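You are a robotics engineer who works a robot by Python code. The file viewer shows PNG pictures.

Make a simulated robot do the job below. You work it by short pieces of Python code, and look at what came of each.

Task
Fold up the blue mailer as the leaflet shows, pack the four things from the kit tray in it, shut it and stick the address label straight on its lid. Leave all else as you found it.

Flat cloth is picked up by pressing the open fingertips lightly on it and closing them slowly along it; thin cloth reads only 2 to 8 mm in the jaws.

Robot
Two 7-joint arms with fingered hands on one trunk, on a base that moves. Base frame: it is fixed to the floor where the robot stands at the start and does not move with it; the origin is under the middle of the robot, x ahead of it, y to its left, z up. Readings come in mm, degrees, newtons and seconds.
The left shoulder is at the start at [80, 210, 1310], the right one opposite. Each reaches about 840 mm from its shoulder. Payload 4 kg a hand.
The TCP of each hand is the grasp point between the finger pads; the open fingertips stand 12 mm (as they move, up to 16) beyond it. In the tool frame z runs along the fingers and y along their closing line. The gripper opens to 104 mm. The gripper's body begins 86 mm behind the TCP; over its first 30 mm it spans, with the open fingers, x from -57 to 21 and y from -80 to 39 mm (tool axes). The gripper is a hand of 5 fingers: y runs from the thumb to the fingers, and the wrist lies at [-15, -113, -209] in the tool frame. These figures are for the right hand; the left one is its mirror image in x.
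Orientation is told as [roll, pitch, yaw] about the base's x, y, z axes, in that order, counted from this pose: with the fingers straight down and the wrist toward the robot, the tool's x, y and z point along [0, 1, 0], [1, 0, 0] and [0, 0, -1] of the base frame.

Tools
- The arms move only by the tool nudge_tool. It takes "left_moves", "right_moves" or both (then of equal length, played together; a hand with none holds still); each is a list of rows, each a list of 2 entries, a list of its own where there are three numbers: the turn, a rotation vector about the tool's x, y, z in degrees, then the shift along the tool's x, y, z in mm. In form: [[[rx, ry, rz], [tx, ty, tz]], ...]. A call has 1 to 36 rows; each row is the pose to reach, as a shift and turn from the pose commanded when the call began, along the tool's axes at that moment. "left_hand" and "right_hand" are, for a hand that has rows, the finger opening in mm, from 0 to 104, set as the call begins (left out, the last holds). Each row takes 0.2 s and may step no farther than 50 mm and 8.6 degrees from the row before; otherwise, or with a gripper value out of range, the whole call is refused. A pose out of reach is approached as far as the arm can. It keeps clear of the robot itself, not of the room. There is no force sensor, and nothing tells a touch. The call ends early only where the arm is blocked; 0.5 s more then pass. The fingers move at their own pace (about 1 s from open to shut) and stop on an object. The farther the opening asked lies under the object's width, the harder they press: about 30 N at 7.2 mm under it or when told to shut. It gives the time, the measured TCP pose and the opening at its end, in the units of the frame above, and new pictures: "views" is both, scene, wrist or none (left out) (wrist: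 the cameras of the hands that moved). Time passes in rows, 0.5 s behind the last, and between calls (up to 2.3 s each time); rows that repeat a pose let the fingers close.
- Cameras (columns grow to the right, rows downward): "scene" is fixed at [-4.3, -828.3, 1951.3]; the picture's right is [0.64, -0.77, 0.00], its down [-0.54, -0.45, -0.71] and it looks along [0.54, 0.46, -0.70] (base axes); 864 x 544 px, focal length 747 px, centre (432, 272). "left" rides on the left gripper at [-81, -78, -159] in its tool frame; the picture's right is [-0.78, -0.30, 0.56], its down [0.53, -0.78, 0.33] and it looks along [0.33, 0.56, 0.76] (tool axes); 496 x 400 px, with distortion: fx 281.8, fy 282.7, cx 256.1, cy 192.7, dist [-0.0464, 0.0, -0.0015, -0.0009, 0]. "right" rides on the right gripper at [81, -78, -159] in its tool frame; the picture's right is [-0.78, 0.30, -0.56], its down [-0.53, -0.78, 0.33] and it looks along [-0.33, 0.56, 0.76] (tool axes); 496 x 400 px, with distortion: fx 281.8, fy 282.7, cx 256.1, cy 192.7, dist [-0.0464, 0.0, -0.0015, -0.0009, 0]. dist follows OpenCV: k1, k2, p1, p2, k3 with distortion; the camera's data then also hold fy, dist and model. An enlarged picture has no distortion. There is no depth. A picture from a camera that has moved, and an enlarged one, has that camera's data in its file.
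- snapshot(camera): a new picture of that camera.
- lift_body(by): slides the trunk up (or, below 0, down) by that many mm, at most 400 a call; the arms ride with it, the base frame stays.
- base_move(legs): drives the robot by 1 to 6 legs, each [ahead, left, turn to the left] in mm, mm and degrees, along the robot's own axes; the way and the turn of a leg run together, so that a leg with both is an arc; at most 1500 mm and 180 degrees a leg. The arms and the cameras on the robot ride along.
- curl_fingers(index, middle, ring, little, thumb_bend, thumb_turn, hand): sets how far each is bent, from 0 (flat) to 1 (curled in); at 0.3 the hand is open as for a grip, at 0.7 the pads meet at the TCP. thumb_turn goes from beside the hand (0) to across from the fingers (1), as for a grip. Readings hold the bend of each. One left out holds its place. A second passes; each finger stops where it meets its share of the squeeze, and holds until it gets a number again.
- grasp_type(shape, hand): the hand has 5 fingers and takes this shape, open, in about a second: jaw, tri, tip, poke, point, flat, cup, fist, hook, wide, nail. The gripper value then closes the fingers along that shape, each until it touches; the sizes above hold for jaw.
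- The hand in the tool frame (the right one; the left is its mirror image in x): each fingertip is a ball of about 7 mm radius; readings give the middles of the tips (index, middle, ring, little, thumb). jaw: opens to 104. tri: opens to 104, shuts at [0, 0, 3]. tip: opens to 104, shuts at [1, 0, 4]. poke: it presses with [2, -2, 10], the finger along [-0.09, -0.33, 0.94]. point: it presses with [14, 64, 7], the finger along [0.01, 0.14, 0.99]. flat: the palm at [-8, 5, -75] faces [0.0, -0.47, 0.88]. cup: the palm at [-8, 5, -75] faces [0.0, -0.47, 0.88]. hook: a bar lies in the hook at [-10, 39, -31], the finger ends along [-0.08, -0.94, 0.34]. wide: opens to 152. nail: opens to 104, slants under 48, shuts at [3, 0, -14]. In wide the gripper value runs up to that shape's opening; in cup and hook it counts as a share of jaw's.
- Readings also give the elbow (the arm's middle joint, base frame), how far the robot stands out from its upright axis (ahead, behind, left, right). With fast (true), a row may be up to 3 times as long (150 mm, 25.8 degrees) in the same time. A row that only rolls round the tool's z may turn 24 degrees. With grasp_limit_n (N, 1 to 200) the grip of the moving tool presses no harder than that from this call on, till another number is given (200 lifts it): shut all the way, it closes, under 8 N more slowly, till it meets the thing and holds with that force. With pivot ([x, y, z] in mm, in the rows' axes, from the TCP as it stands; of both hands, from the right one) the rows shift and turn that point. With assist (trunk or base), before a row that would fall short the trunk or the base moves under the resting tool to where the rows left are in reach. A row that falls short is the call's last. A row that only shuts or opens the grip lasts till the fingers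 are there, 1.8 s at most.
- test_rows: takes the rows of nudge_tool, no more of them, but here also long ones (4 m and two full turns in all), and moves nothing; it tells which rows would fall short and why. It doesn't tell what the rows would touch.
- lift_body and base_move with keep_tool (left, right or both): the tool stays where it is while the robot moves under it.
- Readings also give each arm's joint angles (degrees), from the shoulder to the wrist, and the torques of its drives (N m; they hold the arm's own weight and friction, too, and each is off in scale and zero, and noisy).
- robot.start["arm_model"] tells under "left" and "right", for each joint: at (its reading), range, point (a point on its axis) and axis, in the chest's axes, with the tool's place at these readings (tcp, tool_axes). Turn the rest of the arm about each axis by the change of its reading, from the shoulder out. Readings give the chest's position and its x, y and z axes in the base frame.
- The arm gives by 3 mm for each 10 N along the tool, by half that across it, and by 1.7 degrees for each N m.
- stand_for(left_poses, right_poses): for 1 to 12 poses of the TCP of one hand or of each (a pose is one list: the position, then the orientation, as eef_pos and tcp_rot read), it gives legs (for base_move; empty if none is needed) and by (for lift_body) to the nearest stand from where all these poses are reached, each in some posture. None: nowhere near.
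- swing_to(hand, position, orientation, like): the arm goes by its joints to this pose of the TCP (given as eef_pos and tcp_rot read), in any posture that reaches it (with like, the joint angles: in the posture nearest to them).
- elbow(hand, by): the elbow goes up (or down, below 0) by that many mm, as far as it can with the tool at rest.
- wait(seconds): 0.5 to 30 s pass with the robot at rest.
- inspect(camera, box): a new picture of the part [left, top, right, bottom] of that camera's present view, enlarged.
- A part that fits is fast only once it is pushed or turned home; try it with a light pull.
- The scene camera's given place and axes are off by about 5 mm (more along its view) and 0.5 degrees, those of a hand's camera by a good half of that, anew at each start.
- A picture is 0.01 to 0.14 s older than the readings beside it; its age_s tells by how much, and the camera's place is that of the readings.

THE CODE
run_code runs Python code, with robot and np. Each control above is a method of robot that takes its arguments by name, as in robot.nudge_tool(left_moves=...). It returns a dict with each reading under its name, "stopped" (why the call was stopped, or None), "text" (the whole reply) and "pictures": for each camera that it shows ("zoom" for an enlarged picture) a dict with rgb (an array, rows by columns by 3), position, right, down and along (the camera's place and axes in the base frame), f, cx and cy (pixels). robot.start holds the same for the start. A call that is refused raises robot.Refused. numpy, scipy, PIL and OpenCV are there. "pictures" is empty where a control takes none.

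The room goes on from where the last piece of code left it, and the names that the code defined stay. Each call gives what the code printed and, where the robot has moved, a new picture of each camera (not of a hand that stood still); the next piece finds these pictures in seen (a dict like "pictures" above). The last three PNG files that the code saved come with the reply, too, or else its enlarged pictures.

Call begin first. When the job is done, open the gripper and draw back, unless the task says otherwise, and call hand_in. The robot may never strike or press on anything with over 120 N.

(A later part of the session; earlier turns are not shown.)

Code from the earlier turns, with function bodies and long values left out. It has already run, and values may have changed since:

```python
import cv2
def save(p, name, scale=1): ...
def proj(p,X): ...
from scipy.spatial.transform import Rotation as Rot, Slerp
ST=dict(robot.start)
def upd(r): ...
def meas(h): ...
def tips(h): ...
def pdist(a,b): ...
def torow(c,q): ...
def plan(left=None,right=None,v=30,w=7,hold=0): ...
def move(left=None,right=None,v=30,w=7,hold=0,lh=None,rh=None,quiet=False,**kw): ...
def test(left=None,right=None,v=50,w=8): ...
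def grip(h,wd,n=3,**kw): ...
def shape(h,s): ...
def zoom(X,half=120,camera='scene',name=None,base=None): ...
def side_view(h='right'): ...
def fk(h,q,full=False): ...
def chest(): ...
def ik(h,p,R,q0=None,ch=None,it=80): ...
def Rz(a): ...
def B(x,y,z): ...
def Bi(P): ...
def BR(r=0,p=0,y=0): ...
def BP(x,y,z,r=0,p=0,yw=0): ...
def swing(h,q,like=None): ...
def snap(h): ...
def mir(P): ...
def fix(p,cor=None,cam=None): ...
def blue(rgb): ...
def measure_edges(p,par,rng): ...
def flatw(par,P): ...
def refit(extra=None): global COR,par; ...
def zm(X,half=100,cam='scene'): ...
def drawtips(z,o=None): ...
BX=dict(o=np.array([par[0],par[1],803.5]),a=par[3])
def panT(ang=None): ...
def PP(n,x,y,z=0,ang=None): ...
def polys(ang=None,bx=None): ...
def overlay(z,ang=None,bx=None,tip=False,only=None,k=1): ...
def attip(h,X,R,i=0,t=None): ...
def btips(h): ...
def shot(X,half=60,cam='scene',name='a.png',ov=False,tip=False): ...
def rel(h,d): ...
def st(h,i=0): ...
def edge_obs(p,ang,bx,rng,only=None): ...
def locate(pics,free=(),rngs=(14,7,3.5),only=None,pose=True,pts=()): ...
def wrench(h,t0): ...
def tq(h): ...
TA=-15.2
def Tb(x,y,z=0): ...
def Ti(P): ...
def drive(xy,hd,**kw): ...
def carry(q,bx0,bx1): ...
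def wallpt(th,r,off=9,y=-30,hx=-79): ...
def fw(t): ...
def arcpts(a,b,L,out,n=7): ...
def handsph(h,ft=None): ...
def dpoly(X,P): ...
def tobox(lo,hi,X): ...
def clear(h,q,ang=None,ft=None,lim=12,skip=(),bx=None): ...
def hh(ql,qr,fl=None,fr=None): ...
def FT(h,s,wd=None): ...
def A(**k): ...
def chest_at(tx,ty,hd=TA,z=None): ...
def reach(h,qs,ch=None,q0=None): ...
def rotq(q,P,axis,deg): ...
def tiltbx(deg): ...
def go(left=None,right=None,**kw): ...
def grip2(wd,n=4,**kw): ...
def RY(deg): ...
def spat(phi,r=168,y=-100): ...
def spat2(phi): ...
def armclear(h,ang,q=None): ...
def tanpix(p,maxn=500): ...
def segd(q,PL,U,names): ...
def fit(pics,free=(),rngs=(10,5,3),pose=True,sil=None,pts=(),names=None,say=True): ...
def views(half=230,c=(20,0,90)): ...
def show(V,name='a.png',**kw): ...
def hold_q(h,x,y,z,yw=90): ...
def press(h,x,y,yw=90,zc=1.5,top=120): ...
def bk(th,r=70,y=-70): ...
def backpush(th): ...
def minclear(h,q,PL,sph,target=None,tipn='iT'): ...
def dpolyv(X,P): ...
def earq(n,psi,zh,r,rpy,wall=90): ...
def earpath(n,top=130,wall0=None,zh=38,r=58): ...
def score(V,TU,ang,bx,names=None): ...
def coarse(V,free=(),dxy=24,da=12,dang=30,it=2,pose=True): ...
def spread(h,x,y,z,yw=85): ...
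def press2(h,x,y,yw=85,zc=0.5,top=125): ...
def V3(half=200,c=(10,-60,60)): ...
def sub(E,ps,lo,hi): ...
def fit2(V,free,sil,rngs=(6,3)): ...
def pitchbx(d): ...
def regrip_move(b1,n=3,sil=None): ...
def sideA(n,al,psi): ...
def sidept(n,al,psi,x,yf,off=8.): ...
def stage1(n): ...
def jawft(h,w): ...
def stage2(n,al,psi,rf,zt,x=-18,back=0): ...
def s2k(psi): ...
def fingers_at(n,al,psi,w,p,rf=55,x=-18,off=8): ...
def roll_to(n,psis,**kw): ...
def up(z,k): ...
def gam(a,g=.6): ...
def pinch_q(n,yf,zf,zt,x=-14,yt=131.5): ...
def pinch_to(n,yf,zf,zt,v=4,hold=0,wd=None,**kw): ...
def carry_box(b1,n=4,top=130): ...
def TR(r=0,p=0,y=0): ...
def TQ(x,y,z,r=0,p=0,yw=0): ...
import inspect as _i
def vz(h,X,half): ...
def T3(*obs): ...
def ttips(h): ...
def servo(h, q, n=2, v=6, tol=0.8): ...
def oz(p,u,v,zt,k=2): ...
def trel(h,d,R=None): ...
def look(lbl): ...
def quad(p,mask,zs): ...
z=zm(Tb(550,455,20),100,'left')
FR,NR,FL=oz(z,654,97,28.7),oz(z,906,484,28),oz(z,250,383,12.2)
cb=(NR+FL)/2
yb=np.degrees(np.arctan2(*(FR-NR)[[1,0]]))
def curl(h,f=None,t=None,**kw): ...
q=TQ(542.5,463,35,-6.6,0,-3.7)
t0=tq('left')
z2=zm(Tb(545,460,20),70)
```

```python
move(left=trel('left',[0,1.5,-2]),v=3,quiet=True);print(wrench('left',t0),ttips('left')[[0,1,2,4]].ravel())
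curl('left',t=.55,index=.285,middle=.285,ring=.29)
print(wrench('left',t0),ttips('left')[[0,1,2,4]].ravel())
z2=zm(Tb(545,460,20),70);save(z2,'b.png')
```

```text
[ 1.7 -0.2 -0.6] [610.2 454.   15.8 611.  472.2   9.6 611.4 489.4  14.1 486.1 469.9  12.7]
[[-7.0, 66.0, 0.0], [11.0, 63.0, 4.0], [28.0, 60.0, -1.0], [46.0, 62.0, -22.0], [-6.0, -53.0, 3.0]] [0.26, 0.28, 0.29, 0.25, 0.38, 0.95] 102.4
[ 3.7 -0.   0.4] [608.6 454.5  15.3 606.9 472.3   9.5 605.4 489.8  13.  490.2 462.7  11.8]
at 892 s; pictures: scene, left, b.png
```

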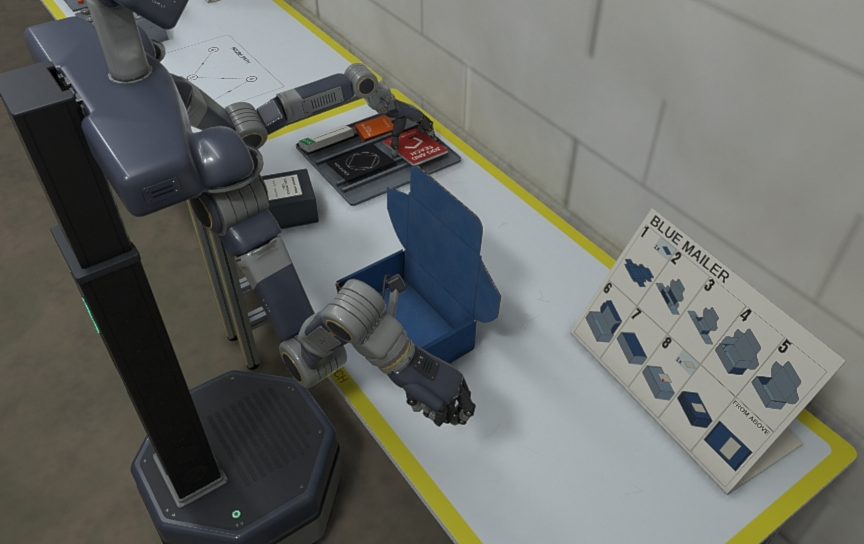

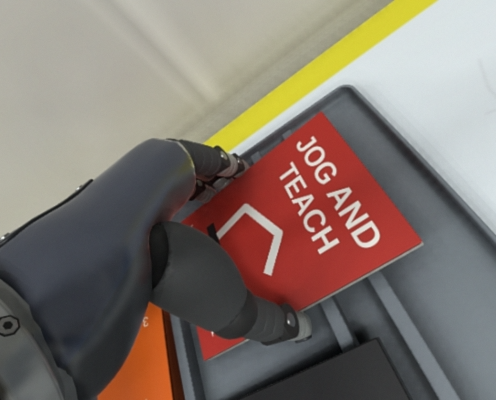

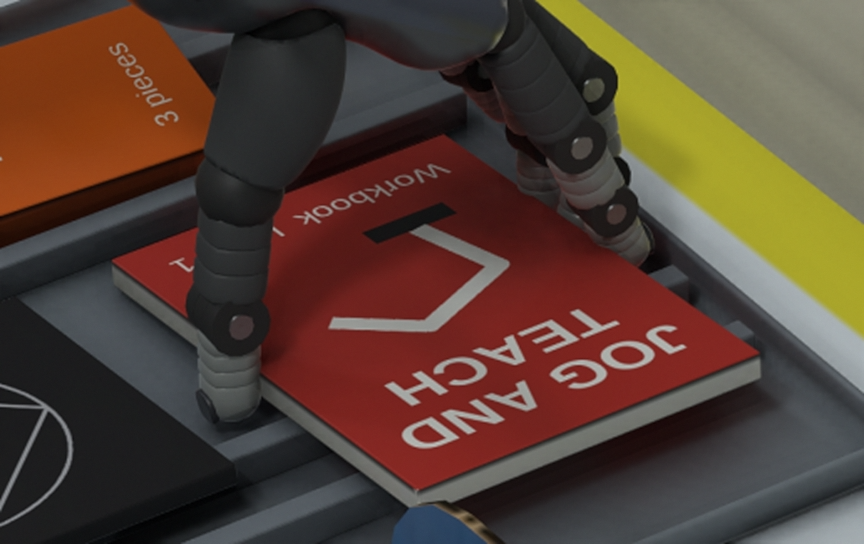

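```python
for dz in(6,10):
    move(left=trel('left',[0,0,dz]),v=2,quiet=True);print(ST['left_grip_width'],wrench('left',t0),ttips('left')[[0,1,2,4]].ravel())
z2=zm(Tb(545,460,30),70);save(z2,'b.png')
```

```text
101.9 [ 1.7 -0.3 -2.1] [605.7 454.2  19.  606.2 471.7  14.  604.8 489.2  17.6 489.5 462.5  17.2]
101.9 [ 1.4 -0.3 -0.8] [605.4 454.3  29.  606.  471.7  23.9 604.6 489.3  27.4 489.2 462.6  26.9]
at 894 s; pictures: scene, left, b.png
```

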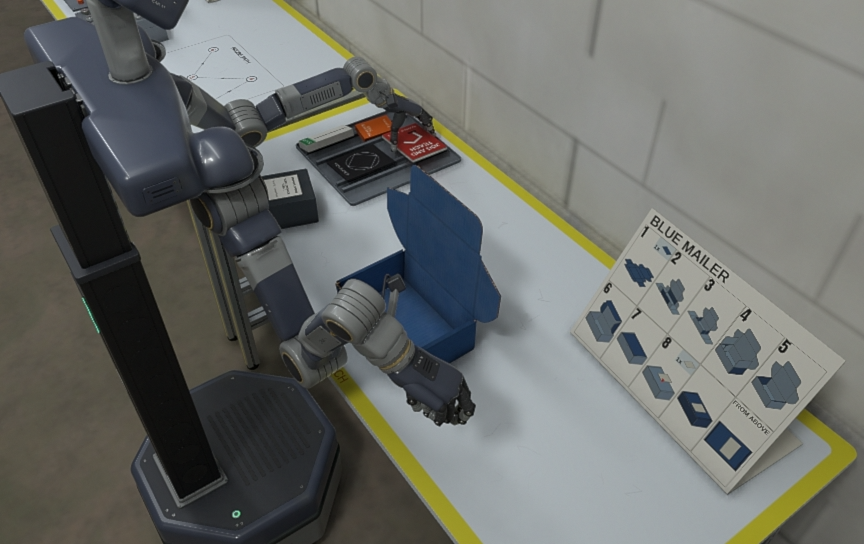

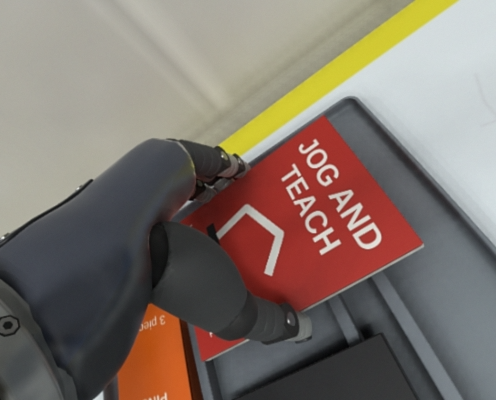

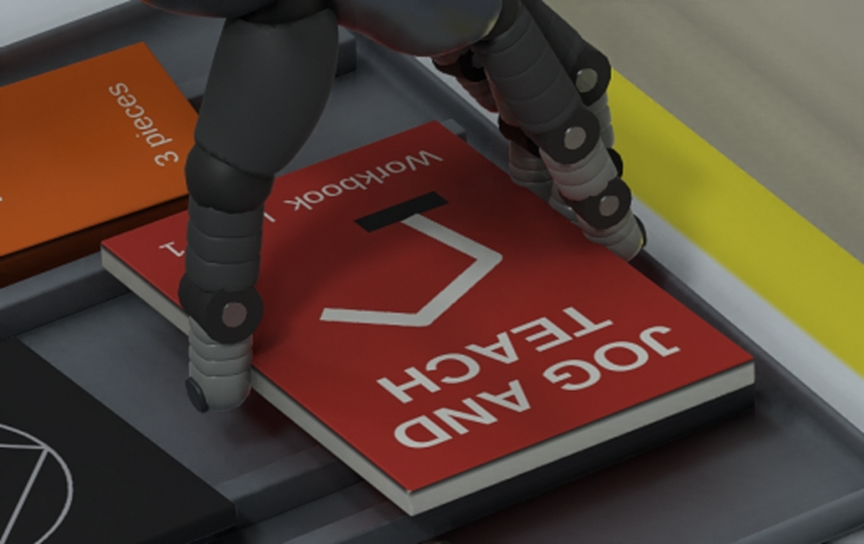

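```python
p0=snap('left')
move(left=trel('left',[-10,0,20],TR(0,0,-2)),v=5,w=2,quiet=True)
upd(robot.wait(seconds=5));p1=snap('left');print(ST['left_grip_width'],ST['left_fingertips'])
def redq(p):
    a=p['rgb'].astype(int);m=((a[...,0]-a[...,1])>70)&(a[...,1]<a[...,2]+25)
    return m
m0,m1=redq(p0),redq(p1)
im=np.zeros_like(p0['rgb']);im[...,0]=m0*255;im[...,1]=m1*255
save(np.hstack([cv2.resize(im,None,fx=2,fy=2),up(p1,2)])[:,300:],'a.png')
z2=zm(Tb(535,460,50),80);save(z2,'b.png');z=zm(Tb(535,450,50),95,'left');save(z,'c.png',2)
```

```text
101.9 [[-6.9, 63.5, 0.9], [11.0, 62.9, 4.0], [27.9, 60.3, -1.4], [45.9, 61.6, -21.5], [-6.1, -53.0, 3.1]]
at 901 s; pictures: scene, left, a.png, b.png, c.png
```

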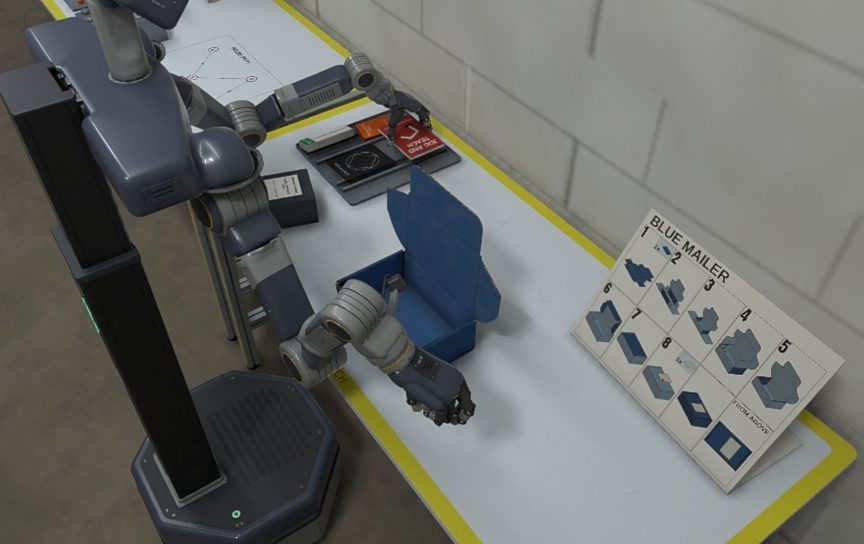

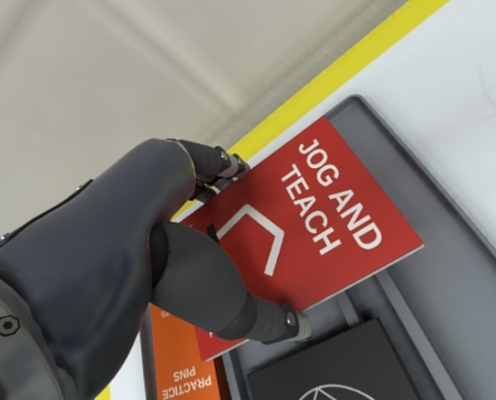

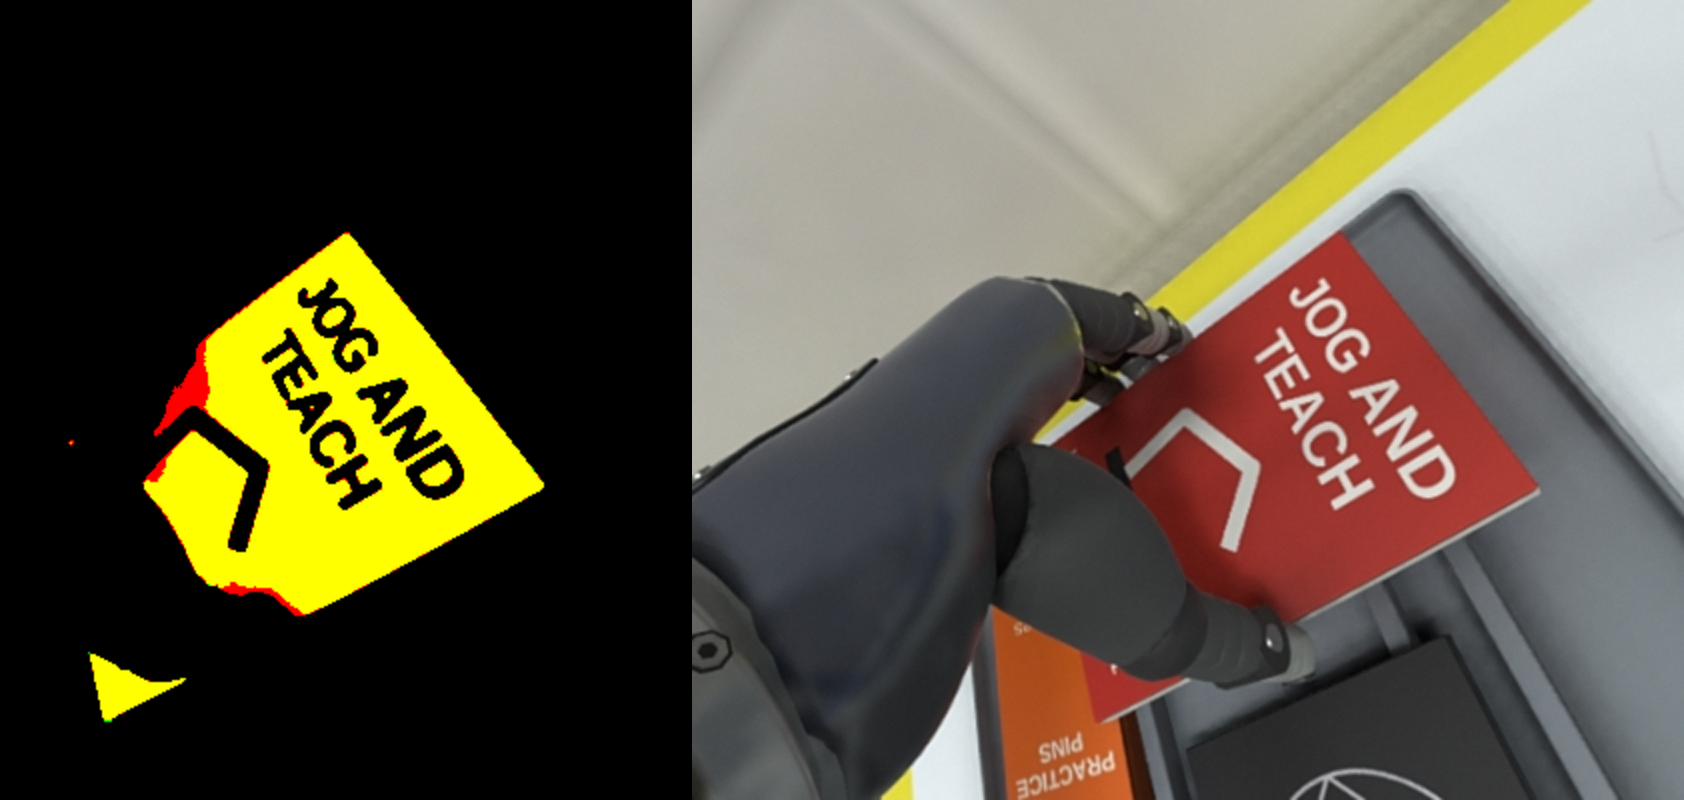

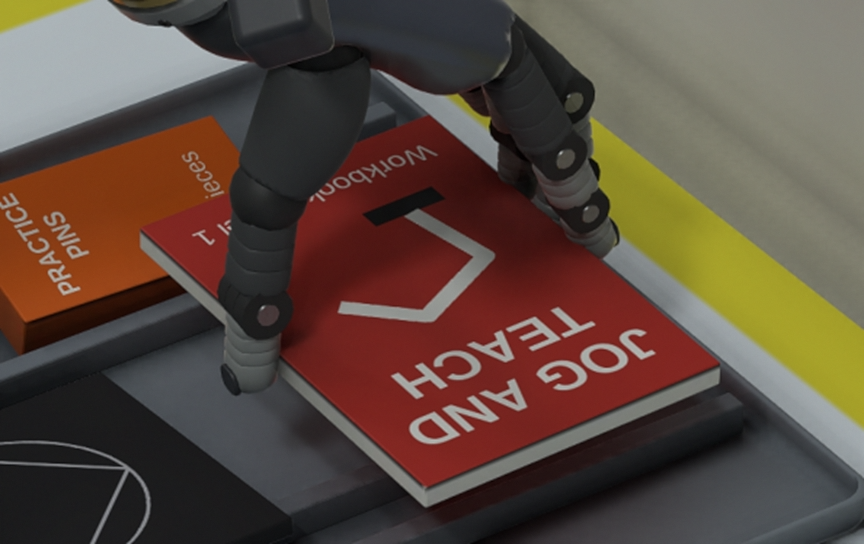

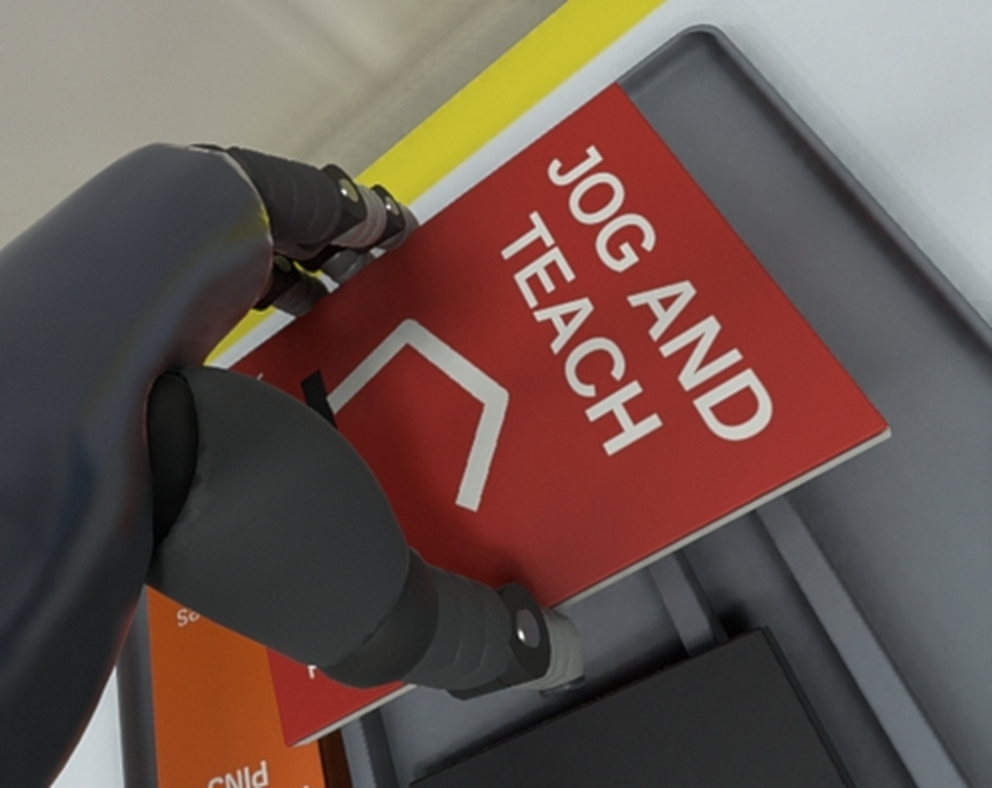

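```python
from scipy.optimize import least_squares
def pnp(p,obs,c0,R0,k=2):
    # obs: list of (object xyz, u, v); returns top-face centre and rotation in base
    pf=fix(p);O=np.array([o[0] for o in obs],float);U=(np.array([o[1:] for o in obs],float)-(k-1)/2)/k
    def f(x):
        R=Rot.from_rotvec(x[3:]/57.3).as_matrix()@R0
        return np.r_[(proj(pf,c0+x[:3]+O@R.T)-U).ravel(),x*.02]
    s=least_squares(f,np.zeros(6));R=Rot.from_rotvec(s.x[3:]/57.3).as_matrix()@R0
    print('pnp',np.round(s.x,1),'res %.2f'%np.abs(s.fun[:-6]).max());return c0+s.x[:3],R
def inhand(h,c,R): p,Rt=meas(h);return Rt.T@(c-p),Rt.T@R
def forobj(ih,c,R): Rt=R@ih[1].T;return (c-Rt@ih[0],Rt)
c_,R_=pnp(z,[((51.75,-73.5,0),616,83),((-51.75,-73.5,0),887,427),((-51.75,73.5,0),288,745)],Tb(538,456,53),Rz(TA))
IH=inhand('left',c_,R_);print(IH[0],Rot.from_matrix(Rz(TA).T@R_).as_euler('xyz',degrees=True))
def OT(x,y,z,yw=0): return forobj(IH,Tb(x,y,z),Rz(TA+yw))
def OB(x,y,z,yw=0): return forobj(IH,B(x,y,z),Rz(BX['a']+yw))
for x in(0,4,8):
    for zz in(10,40,80): print(x,zz,clear('left',OB(x,0,zz),lim=8,skip=('floor','table')))
path=[OT(480,440,100),OT(400,330,130),OT(260,270,140)]
print(reach('left',path),[clear('left',q,lim=25) for q in path])
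```

```text
pnp [ 0.1  1.3  1.3  2.3 -0.2  0.8] res 0.00
[-8.9  5.4 -3.9] [2.3 0.4 0.8]
0 10 {'front': ('t', 6)}
0 40 {'front': ('t', 7)}
0 80 {}
4 10 {'back': ('m', 5)}
4 40 {'back': ('m', 6)}
4 80 {'back': ('m', 7), 'lid': ('m', 7)}
8 10 {'back': ('m', 1)}
8 40 {'back': ('m', 2)}
8 80 {'back': ('m', 3), 'lid': ('m', 3)}
[(0.0, 34, 78), (0.0, 21, 94), (0.0, 12, 115)] [{}, {}, {}]
at 901 s; pictures: none, as the robot has not moved
```

```python
go(left=[OT(500,450,90),OT(400,330,140)],v=20,quiet=True);print(ST['left_grip_width'])
drive(Tb(-225,285)[:2],TA)
go(left=[OT(230,280,140),OT(160,270,140)],v=20,quiet=True);print(ST['left_grip_width'])
drive(Tb(-225,-25)[:2],TA);print(ST['left_grip_width'],Bi(meas('left')[0]))
V=views(200);
```

```text
101.8
robot [414.0, 271.9, -15.3] [-227.9  282. ]
102.0
robot [336.2, -26.2, -15.9] [-224.8  -26.1]
102.0 [-32.    6.9 133.5]
at 910 s; pictures: scene, right, left, 1042_zoom.png
```

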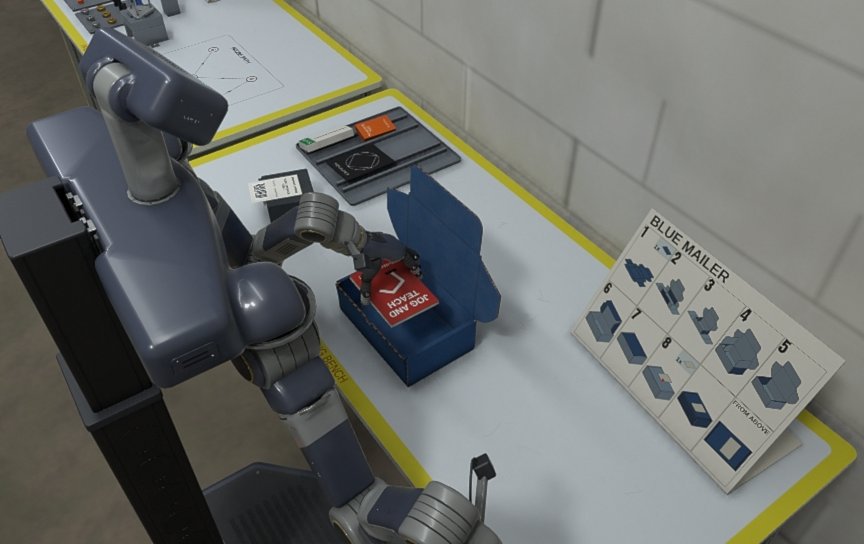

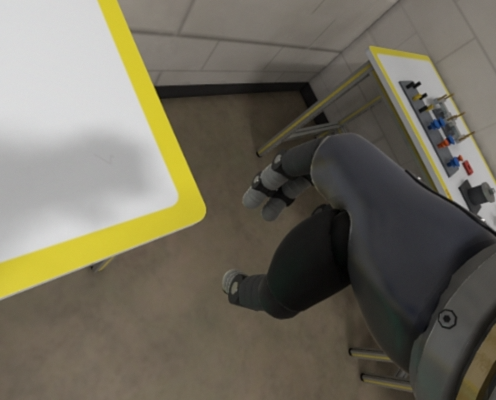

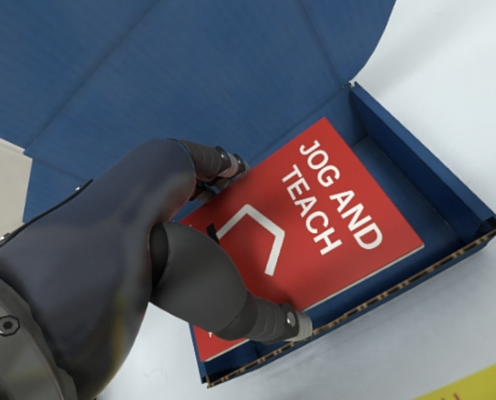

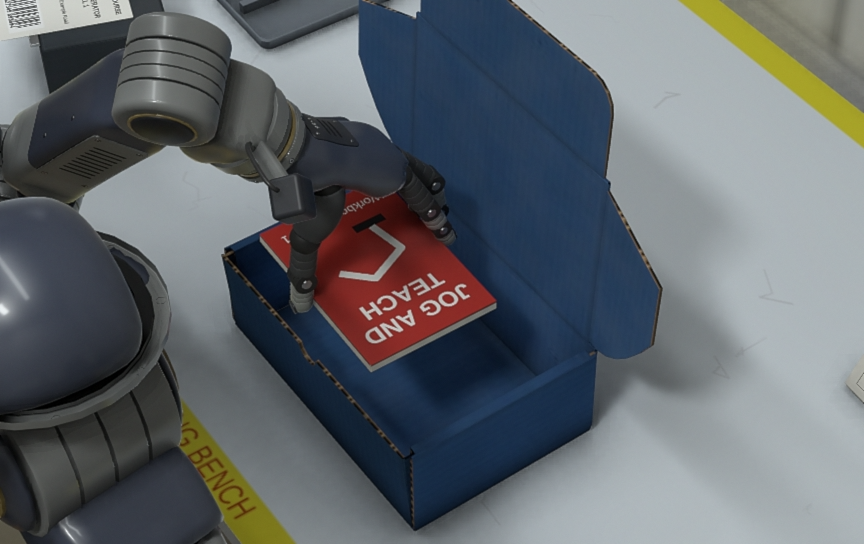

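```python
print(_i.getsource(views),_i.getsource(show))
q=OB(2,0,110);go(left=q,v=15,quiet=True);print(servo('left',q))
V=views(200);show(V)
```

```text
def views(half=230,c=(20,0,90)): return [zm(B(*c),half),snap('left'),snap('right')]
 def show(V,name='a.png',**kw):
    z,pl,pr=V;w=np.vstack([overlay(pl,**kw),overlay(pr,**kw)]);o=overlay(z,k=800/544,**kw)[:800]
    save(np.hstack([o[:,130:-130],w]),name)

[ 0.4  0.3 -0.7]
at 912 s; pictures: scene, left, a.png
```

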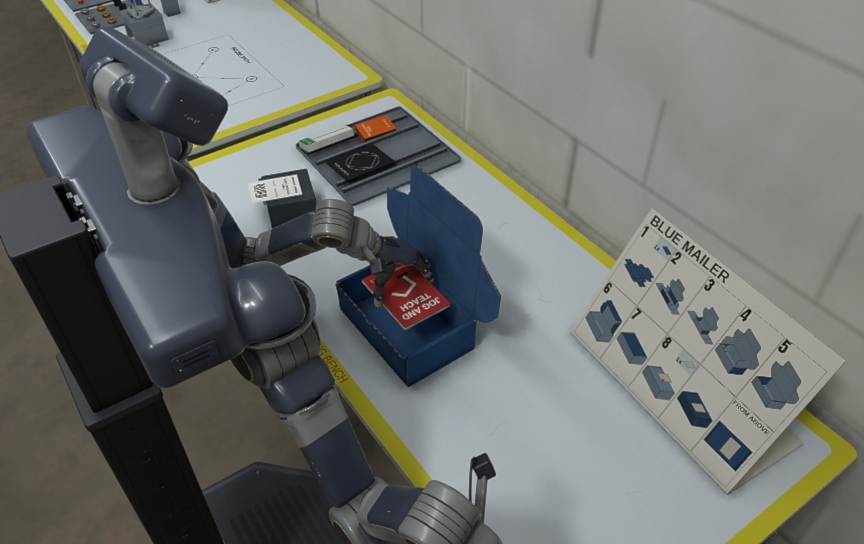

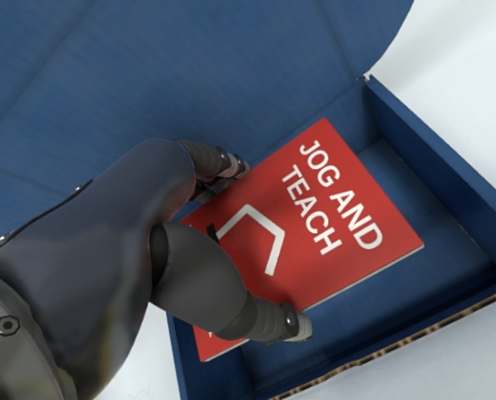

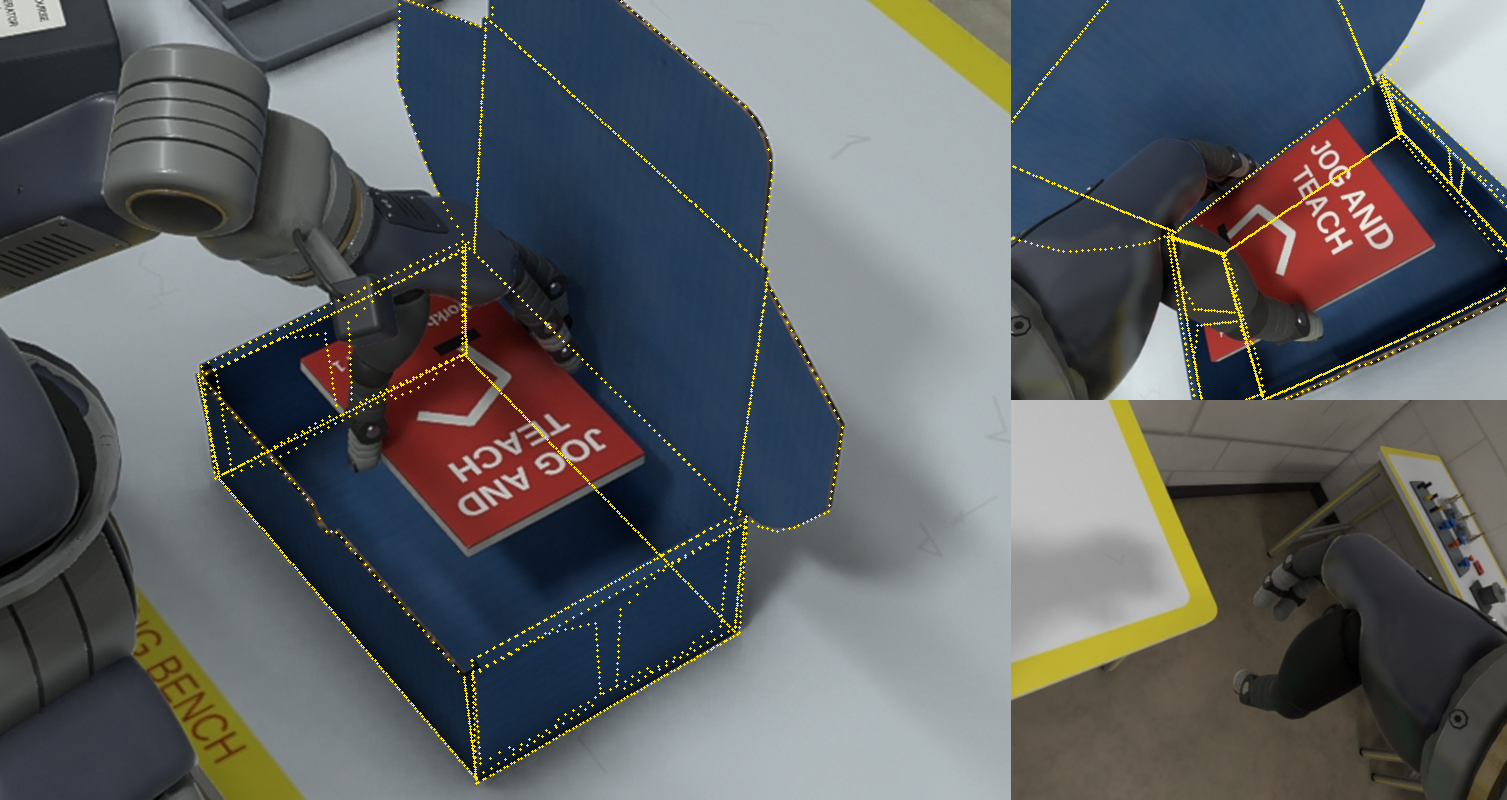

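```python
go(left=OB(2,0,30),v=12,quiet=True);t0=tq('left');print(btips('left')[[0,1,2,4]].ravel(),clear('left',meas('left'),lim=10,skip=('floor','table')))
def touch(h,n,step=2,lim=4,pre=0):
    t0=tq(h)
    if pre: move(**{h:rel(h,[0,0,-pre])},v=5,quiet=True)
    for i in range(n):
        move(**{h:rel(h,[0,0,-step])},v=step,quiet=True);w_=wrench(h,t0);print(w_,btips(h)[[0,1,2,4],2])
        if w_[2]>lim: break
touch('left',5,pre=10)
```

```text
[ 61.1  -1.4  25.   59.   15.9  20.8  59.5  33.5  26.1 -55.3   4.9  22.3] {'front': ('t', 10), 'back': ('m', 9)}
[ 1.6 -1.2 -0.4] [13.4  9.2 14.5 10.5]
[0.8 0.7 0.7] [10.7  6.5 11.8  7.8]
[0.6 0.4 3.1] [10.6  6.4 11.7  7.3]
[-2.2  0.   6.5] [8.1 5.6 8.6 5.2]
at 917 s; pictures: scene, left
```

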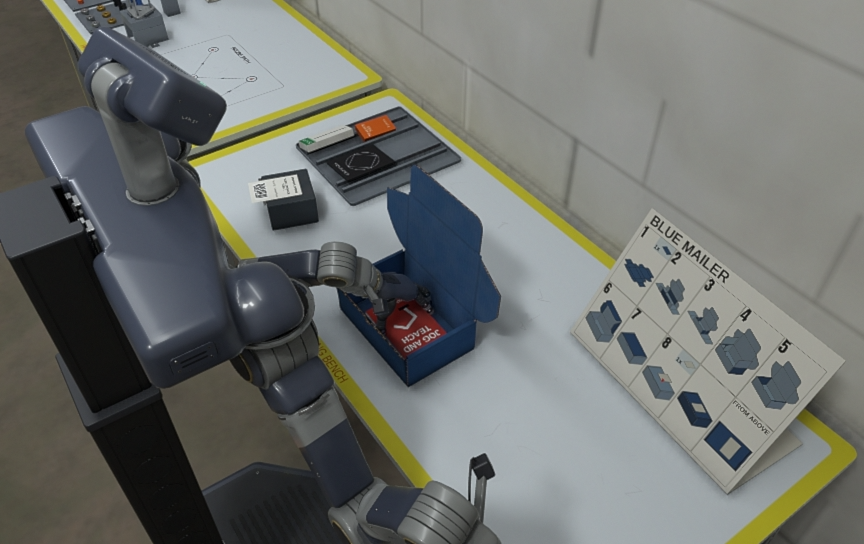

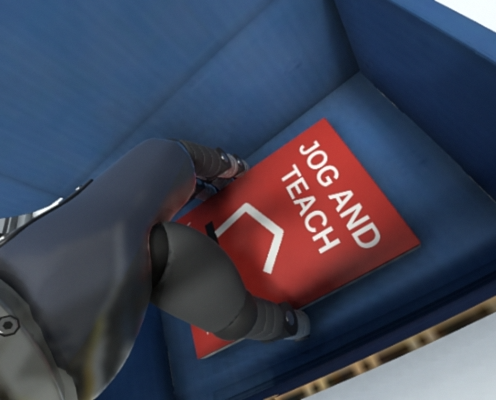

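```python
move(left=rel('left',[0,0,4]),v=3,quiet=True)
curl('left',t=.31)
move(left=rel('left',[1,0,14]),v=4,quiet=True)
curl('left',f=.31,t=.4)
go(left=[rel('left',[1,0,100]),rel('left',[-25,0,130])],v=20,quiet=True)
V=views(160);show(V);z=zm(B(0,0,10),110,'left');save(z,'b.png',2)
```

```text
[[-7.0, 58.0, 2.0], [12.0, 60.0, 4.0], [27.0, 62.0, -0.0], [46.0, 62.0, -22.0], [-4.0, -58.0, 3.0]] [0.3, 0.29, 0.29, 0.25, 0.33, 0.95] 101.1
[[-6.0, 56.0, 4.0], [11.0, 58.0, 4.0], [27.0, 58.0, 1.0], [43.0, 57.0, -19.0], [-5.0, -48.0, 5.0]] [0.32, 0.31, 0.31, 0.31, 0.38, 0.96] 87.8
at 923 s; pictures: scene, left, a.png, b.png
```

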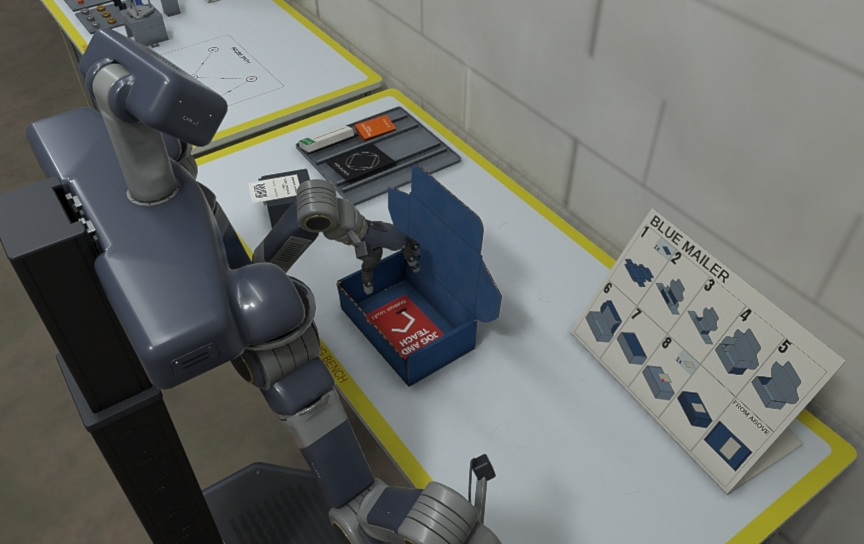

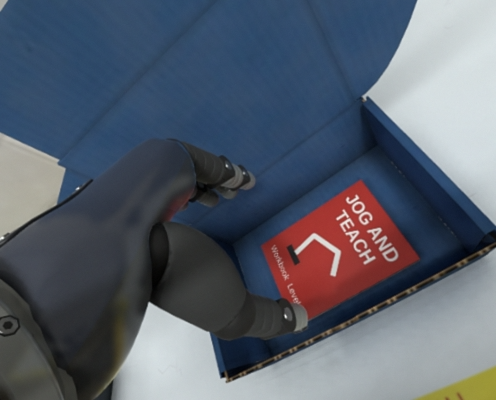

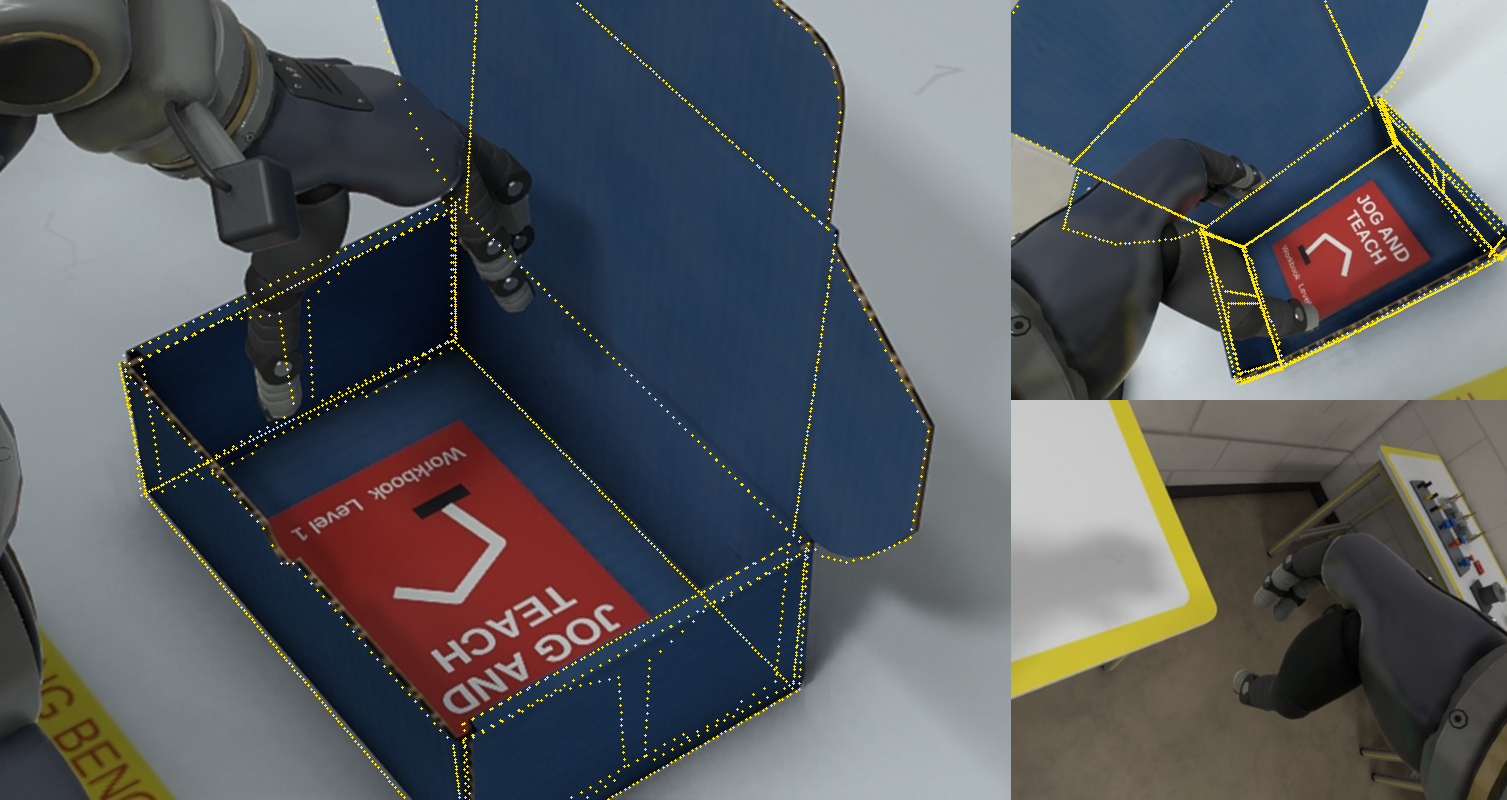

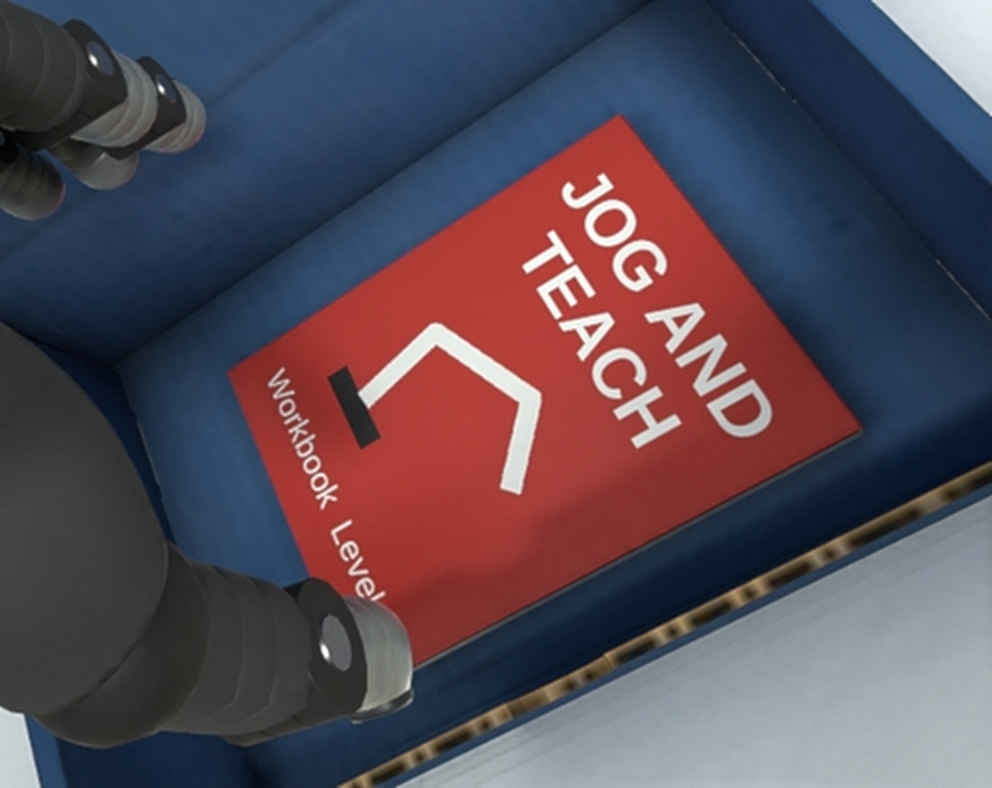

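```python
drive(Tb(-222,285)[:2],TA)
go(left=[TQ(260,300,160),TQ(400,470,120,0,0,-1)],v=35,quiet=True)
shape('left','wide');grip('left',148,4)
q=TQ(400,472,45,-6.6,0,-1);go(left=q,v=20);print(servo('left',q))
z=zm(Tb(400,470,15),110,'left');save(z,'a.png',2);z2=zm(Tb(400,480,30),90);save(z2,'b.png');print(ttips('left'))
```

```text
robot [419.0, 263.5, -15.3] [-220.9  275.2]
left at [1071.6  293.4  848.2] err [1.8 2.8 0.7] rot err 0.4 grip 148.4 q [ -0.  35.   6.  75.   6. -74.  -5.]
[ 1.6 -0.8 -1.1]
[[480.  466.1  57.8]
 [480.3 483.1  55.3]
 [481.2 499.7  56.8]
 [475.  520.3  76.3]
 [317.7 475.2  59.5]]
at 932 s; pictures: scene, right, left, a.png, b.png
```

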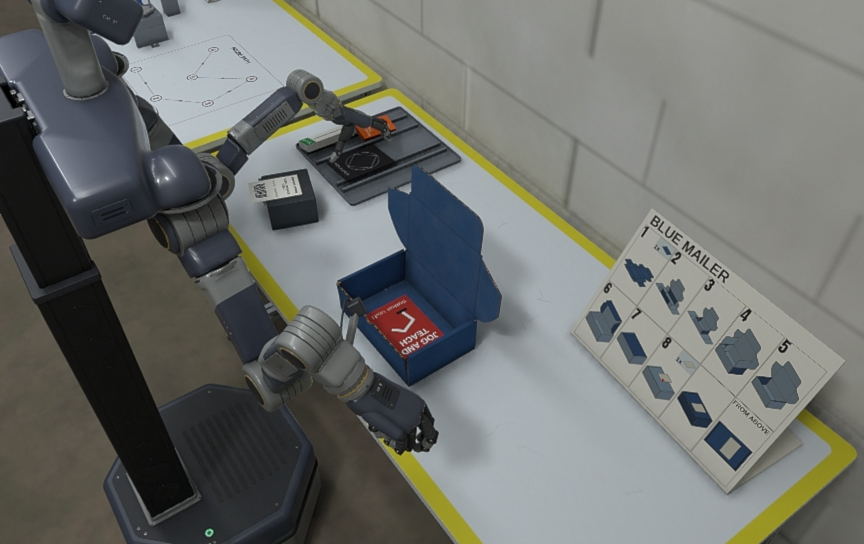

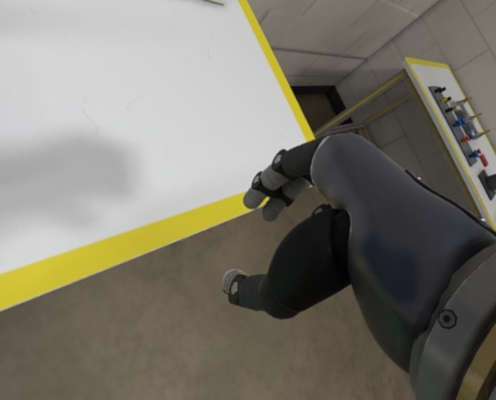

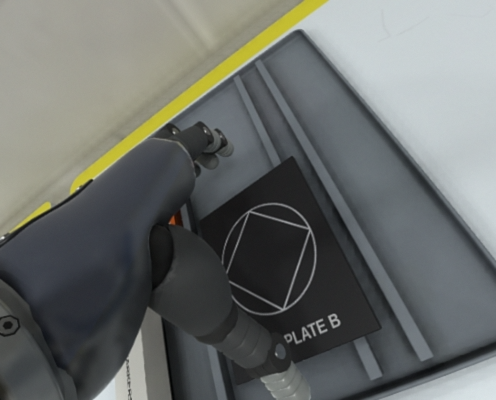

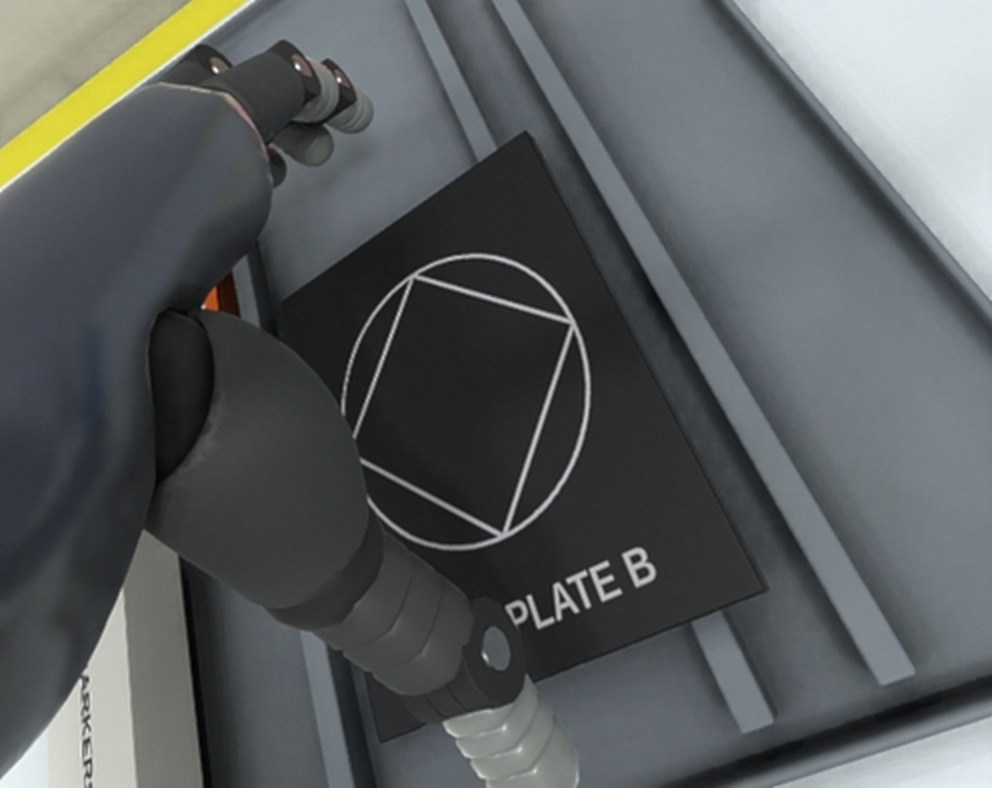

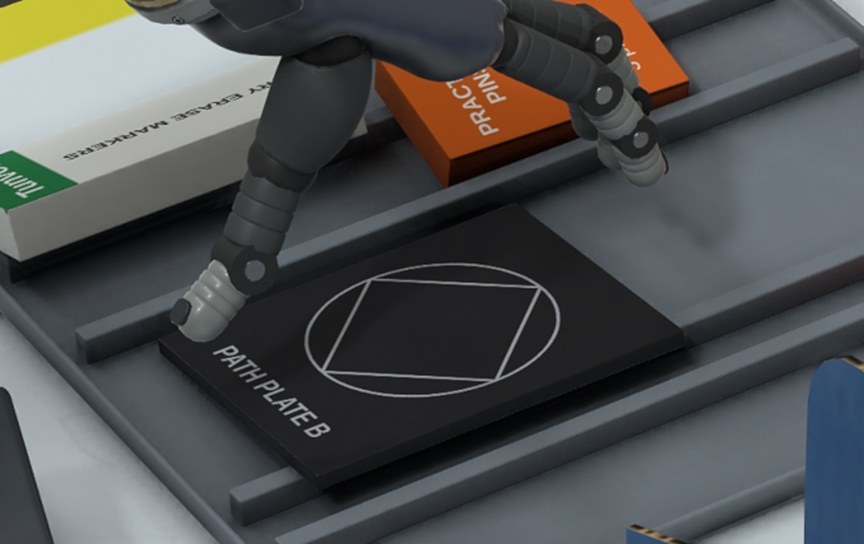

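```python
print(oz(z,527,131,21.8),oz(z,764,589,21.3),oz(z,379,733,9.4))
move(left=TQ(400,478,60,0,0,0),v=20,quiet=True)
shape('left','tip');grip('left',90,4);print(ST['left_fingertips'])
q=TQ(400,479,36,0,0,0);go(left=q,v=15,quiet=True);servo('left',q);t0=tq('left');print(ttips('left').ravel())
for dz in(-7,-2,-2,-2):
    move(left=trel('left',[0,0,dz]),v=4,quiet=True);w_=wrench('left',t0);print(w_,ttips('left')[[0,4]].ravel())
    if w_[2]>4.5: break
move(left=trel('left',[0,-12,1.3]),v=3,quiet=True);print(wrench('left',t0),ttips('left')[[0,4]].ravel())
z2=zm(Tb(400,480,30),90);save(z2,'b.png')
```

```text
[468.3 426.2  21.8] [330.5 428.7  21.3] [334.1 536.4   9.4]
[[0.5, 52.3, 4.4], [9.2, -3.3, -46.7], [25.4, -6.7, -55.4], [37.0, -7.6, -62.4], [0.7, -53.3, 2.8]]
[452.3 477.7  33.8 397.  486.5  85.2 393.7 502.7  93.9 392.8 514.3 100.9 346.7 478.1  36. ]
[-1.9  0.3  1.5] [452.5 479.9  24.8 346.9 480.3  27. ]
[-2.2 -0.5  0.2] [453.1 478.   22.8 347.5 478.4  25. ]
[-1.9  0.3  1.4] [453.5 477.5  20.8 347.9 477.9  23. ]
[-1.4  0.1  2.7] [453.3 478.8  19.9 348.1 479.7  20.6]
[-0.2  1.1  3.1] [446.8 466.3  20.7 351.  466.9  21.7]
at 943 s; pictures: scene, left, b.png
```

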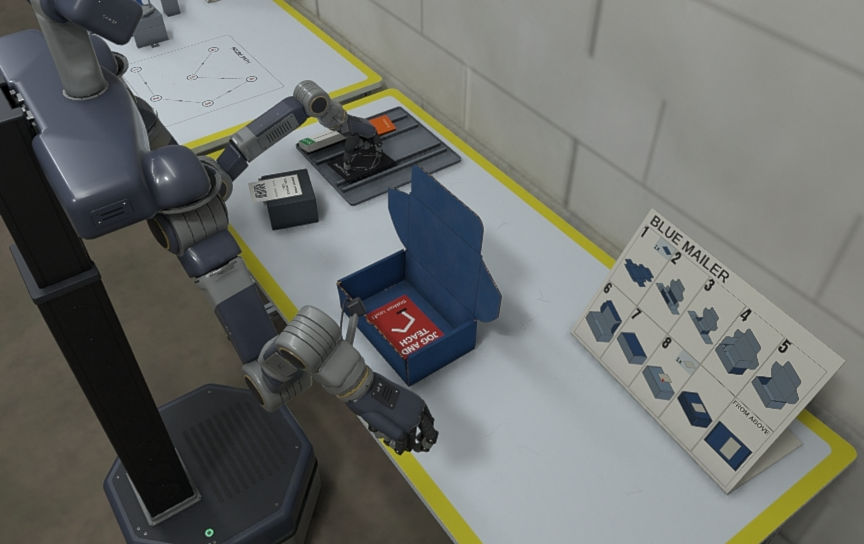

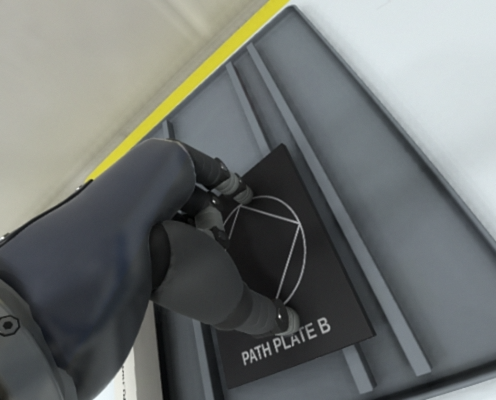

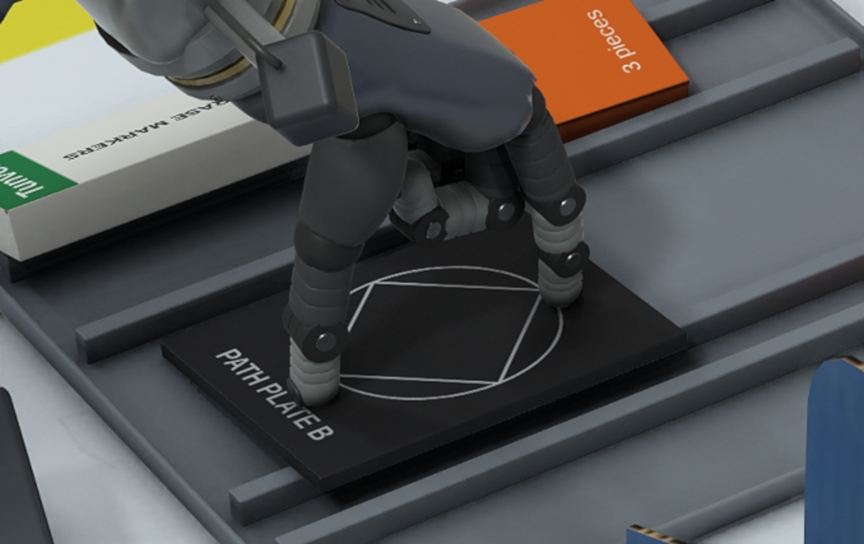

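```python
move(left=trel('left',[0,0,8]),v=5,quiet=True)
move(left=trel('left',[0,16,0]),v=8,quiet=True);t0=tq('left')
move(left=trel('left',[0,0,-15]),v=3,quiet=True);print(wrench('left',t0),ttips('left')[[0,4]].ravel())
for i in range(3):
    move(left=trel('left',[0,-5,.6]),v=2.5,quiet=True);print(wrench('left',t0),ttips('left')[[0,4]].ravel())
z2=zm(Tb(400,480,30),90);save(z2,'b.png')
```

```text
[ 1.3 -0.4  8.2] [452.5 482.   19.5 348.5 481.6  20.8]
[3.1 2.3 6.7] [451.4 479.2  18.  346.9 479.4  19.7]
[1.5 2.2 5.6] [455.1 475.5  20.4 346.2 475.7  21.7]
[1.1 3.3 6.8] [453.  471.7  19.8 349.  470.5  20.6]
at 950 s; pictures: scene, b.png
```

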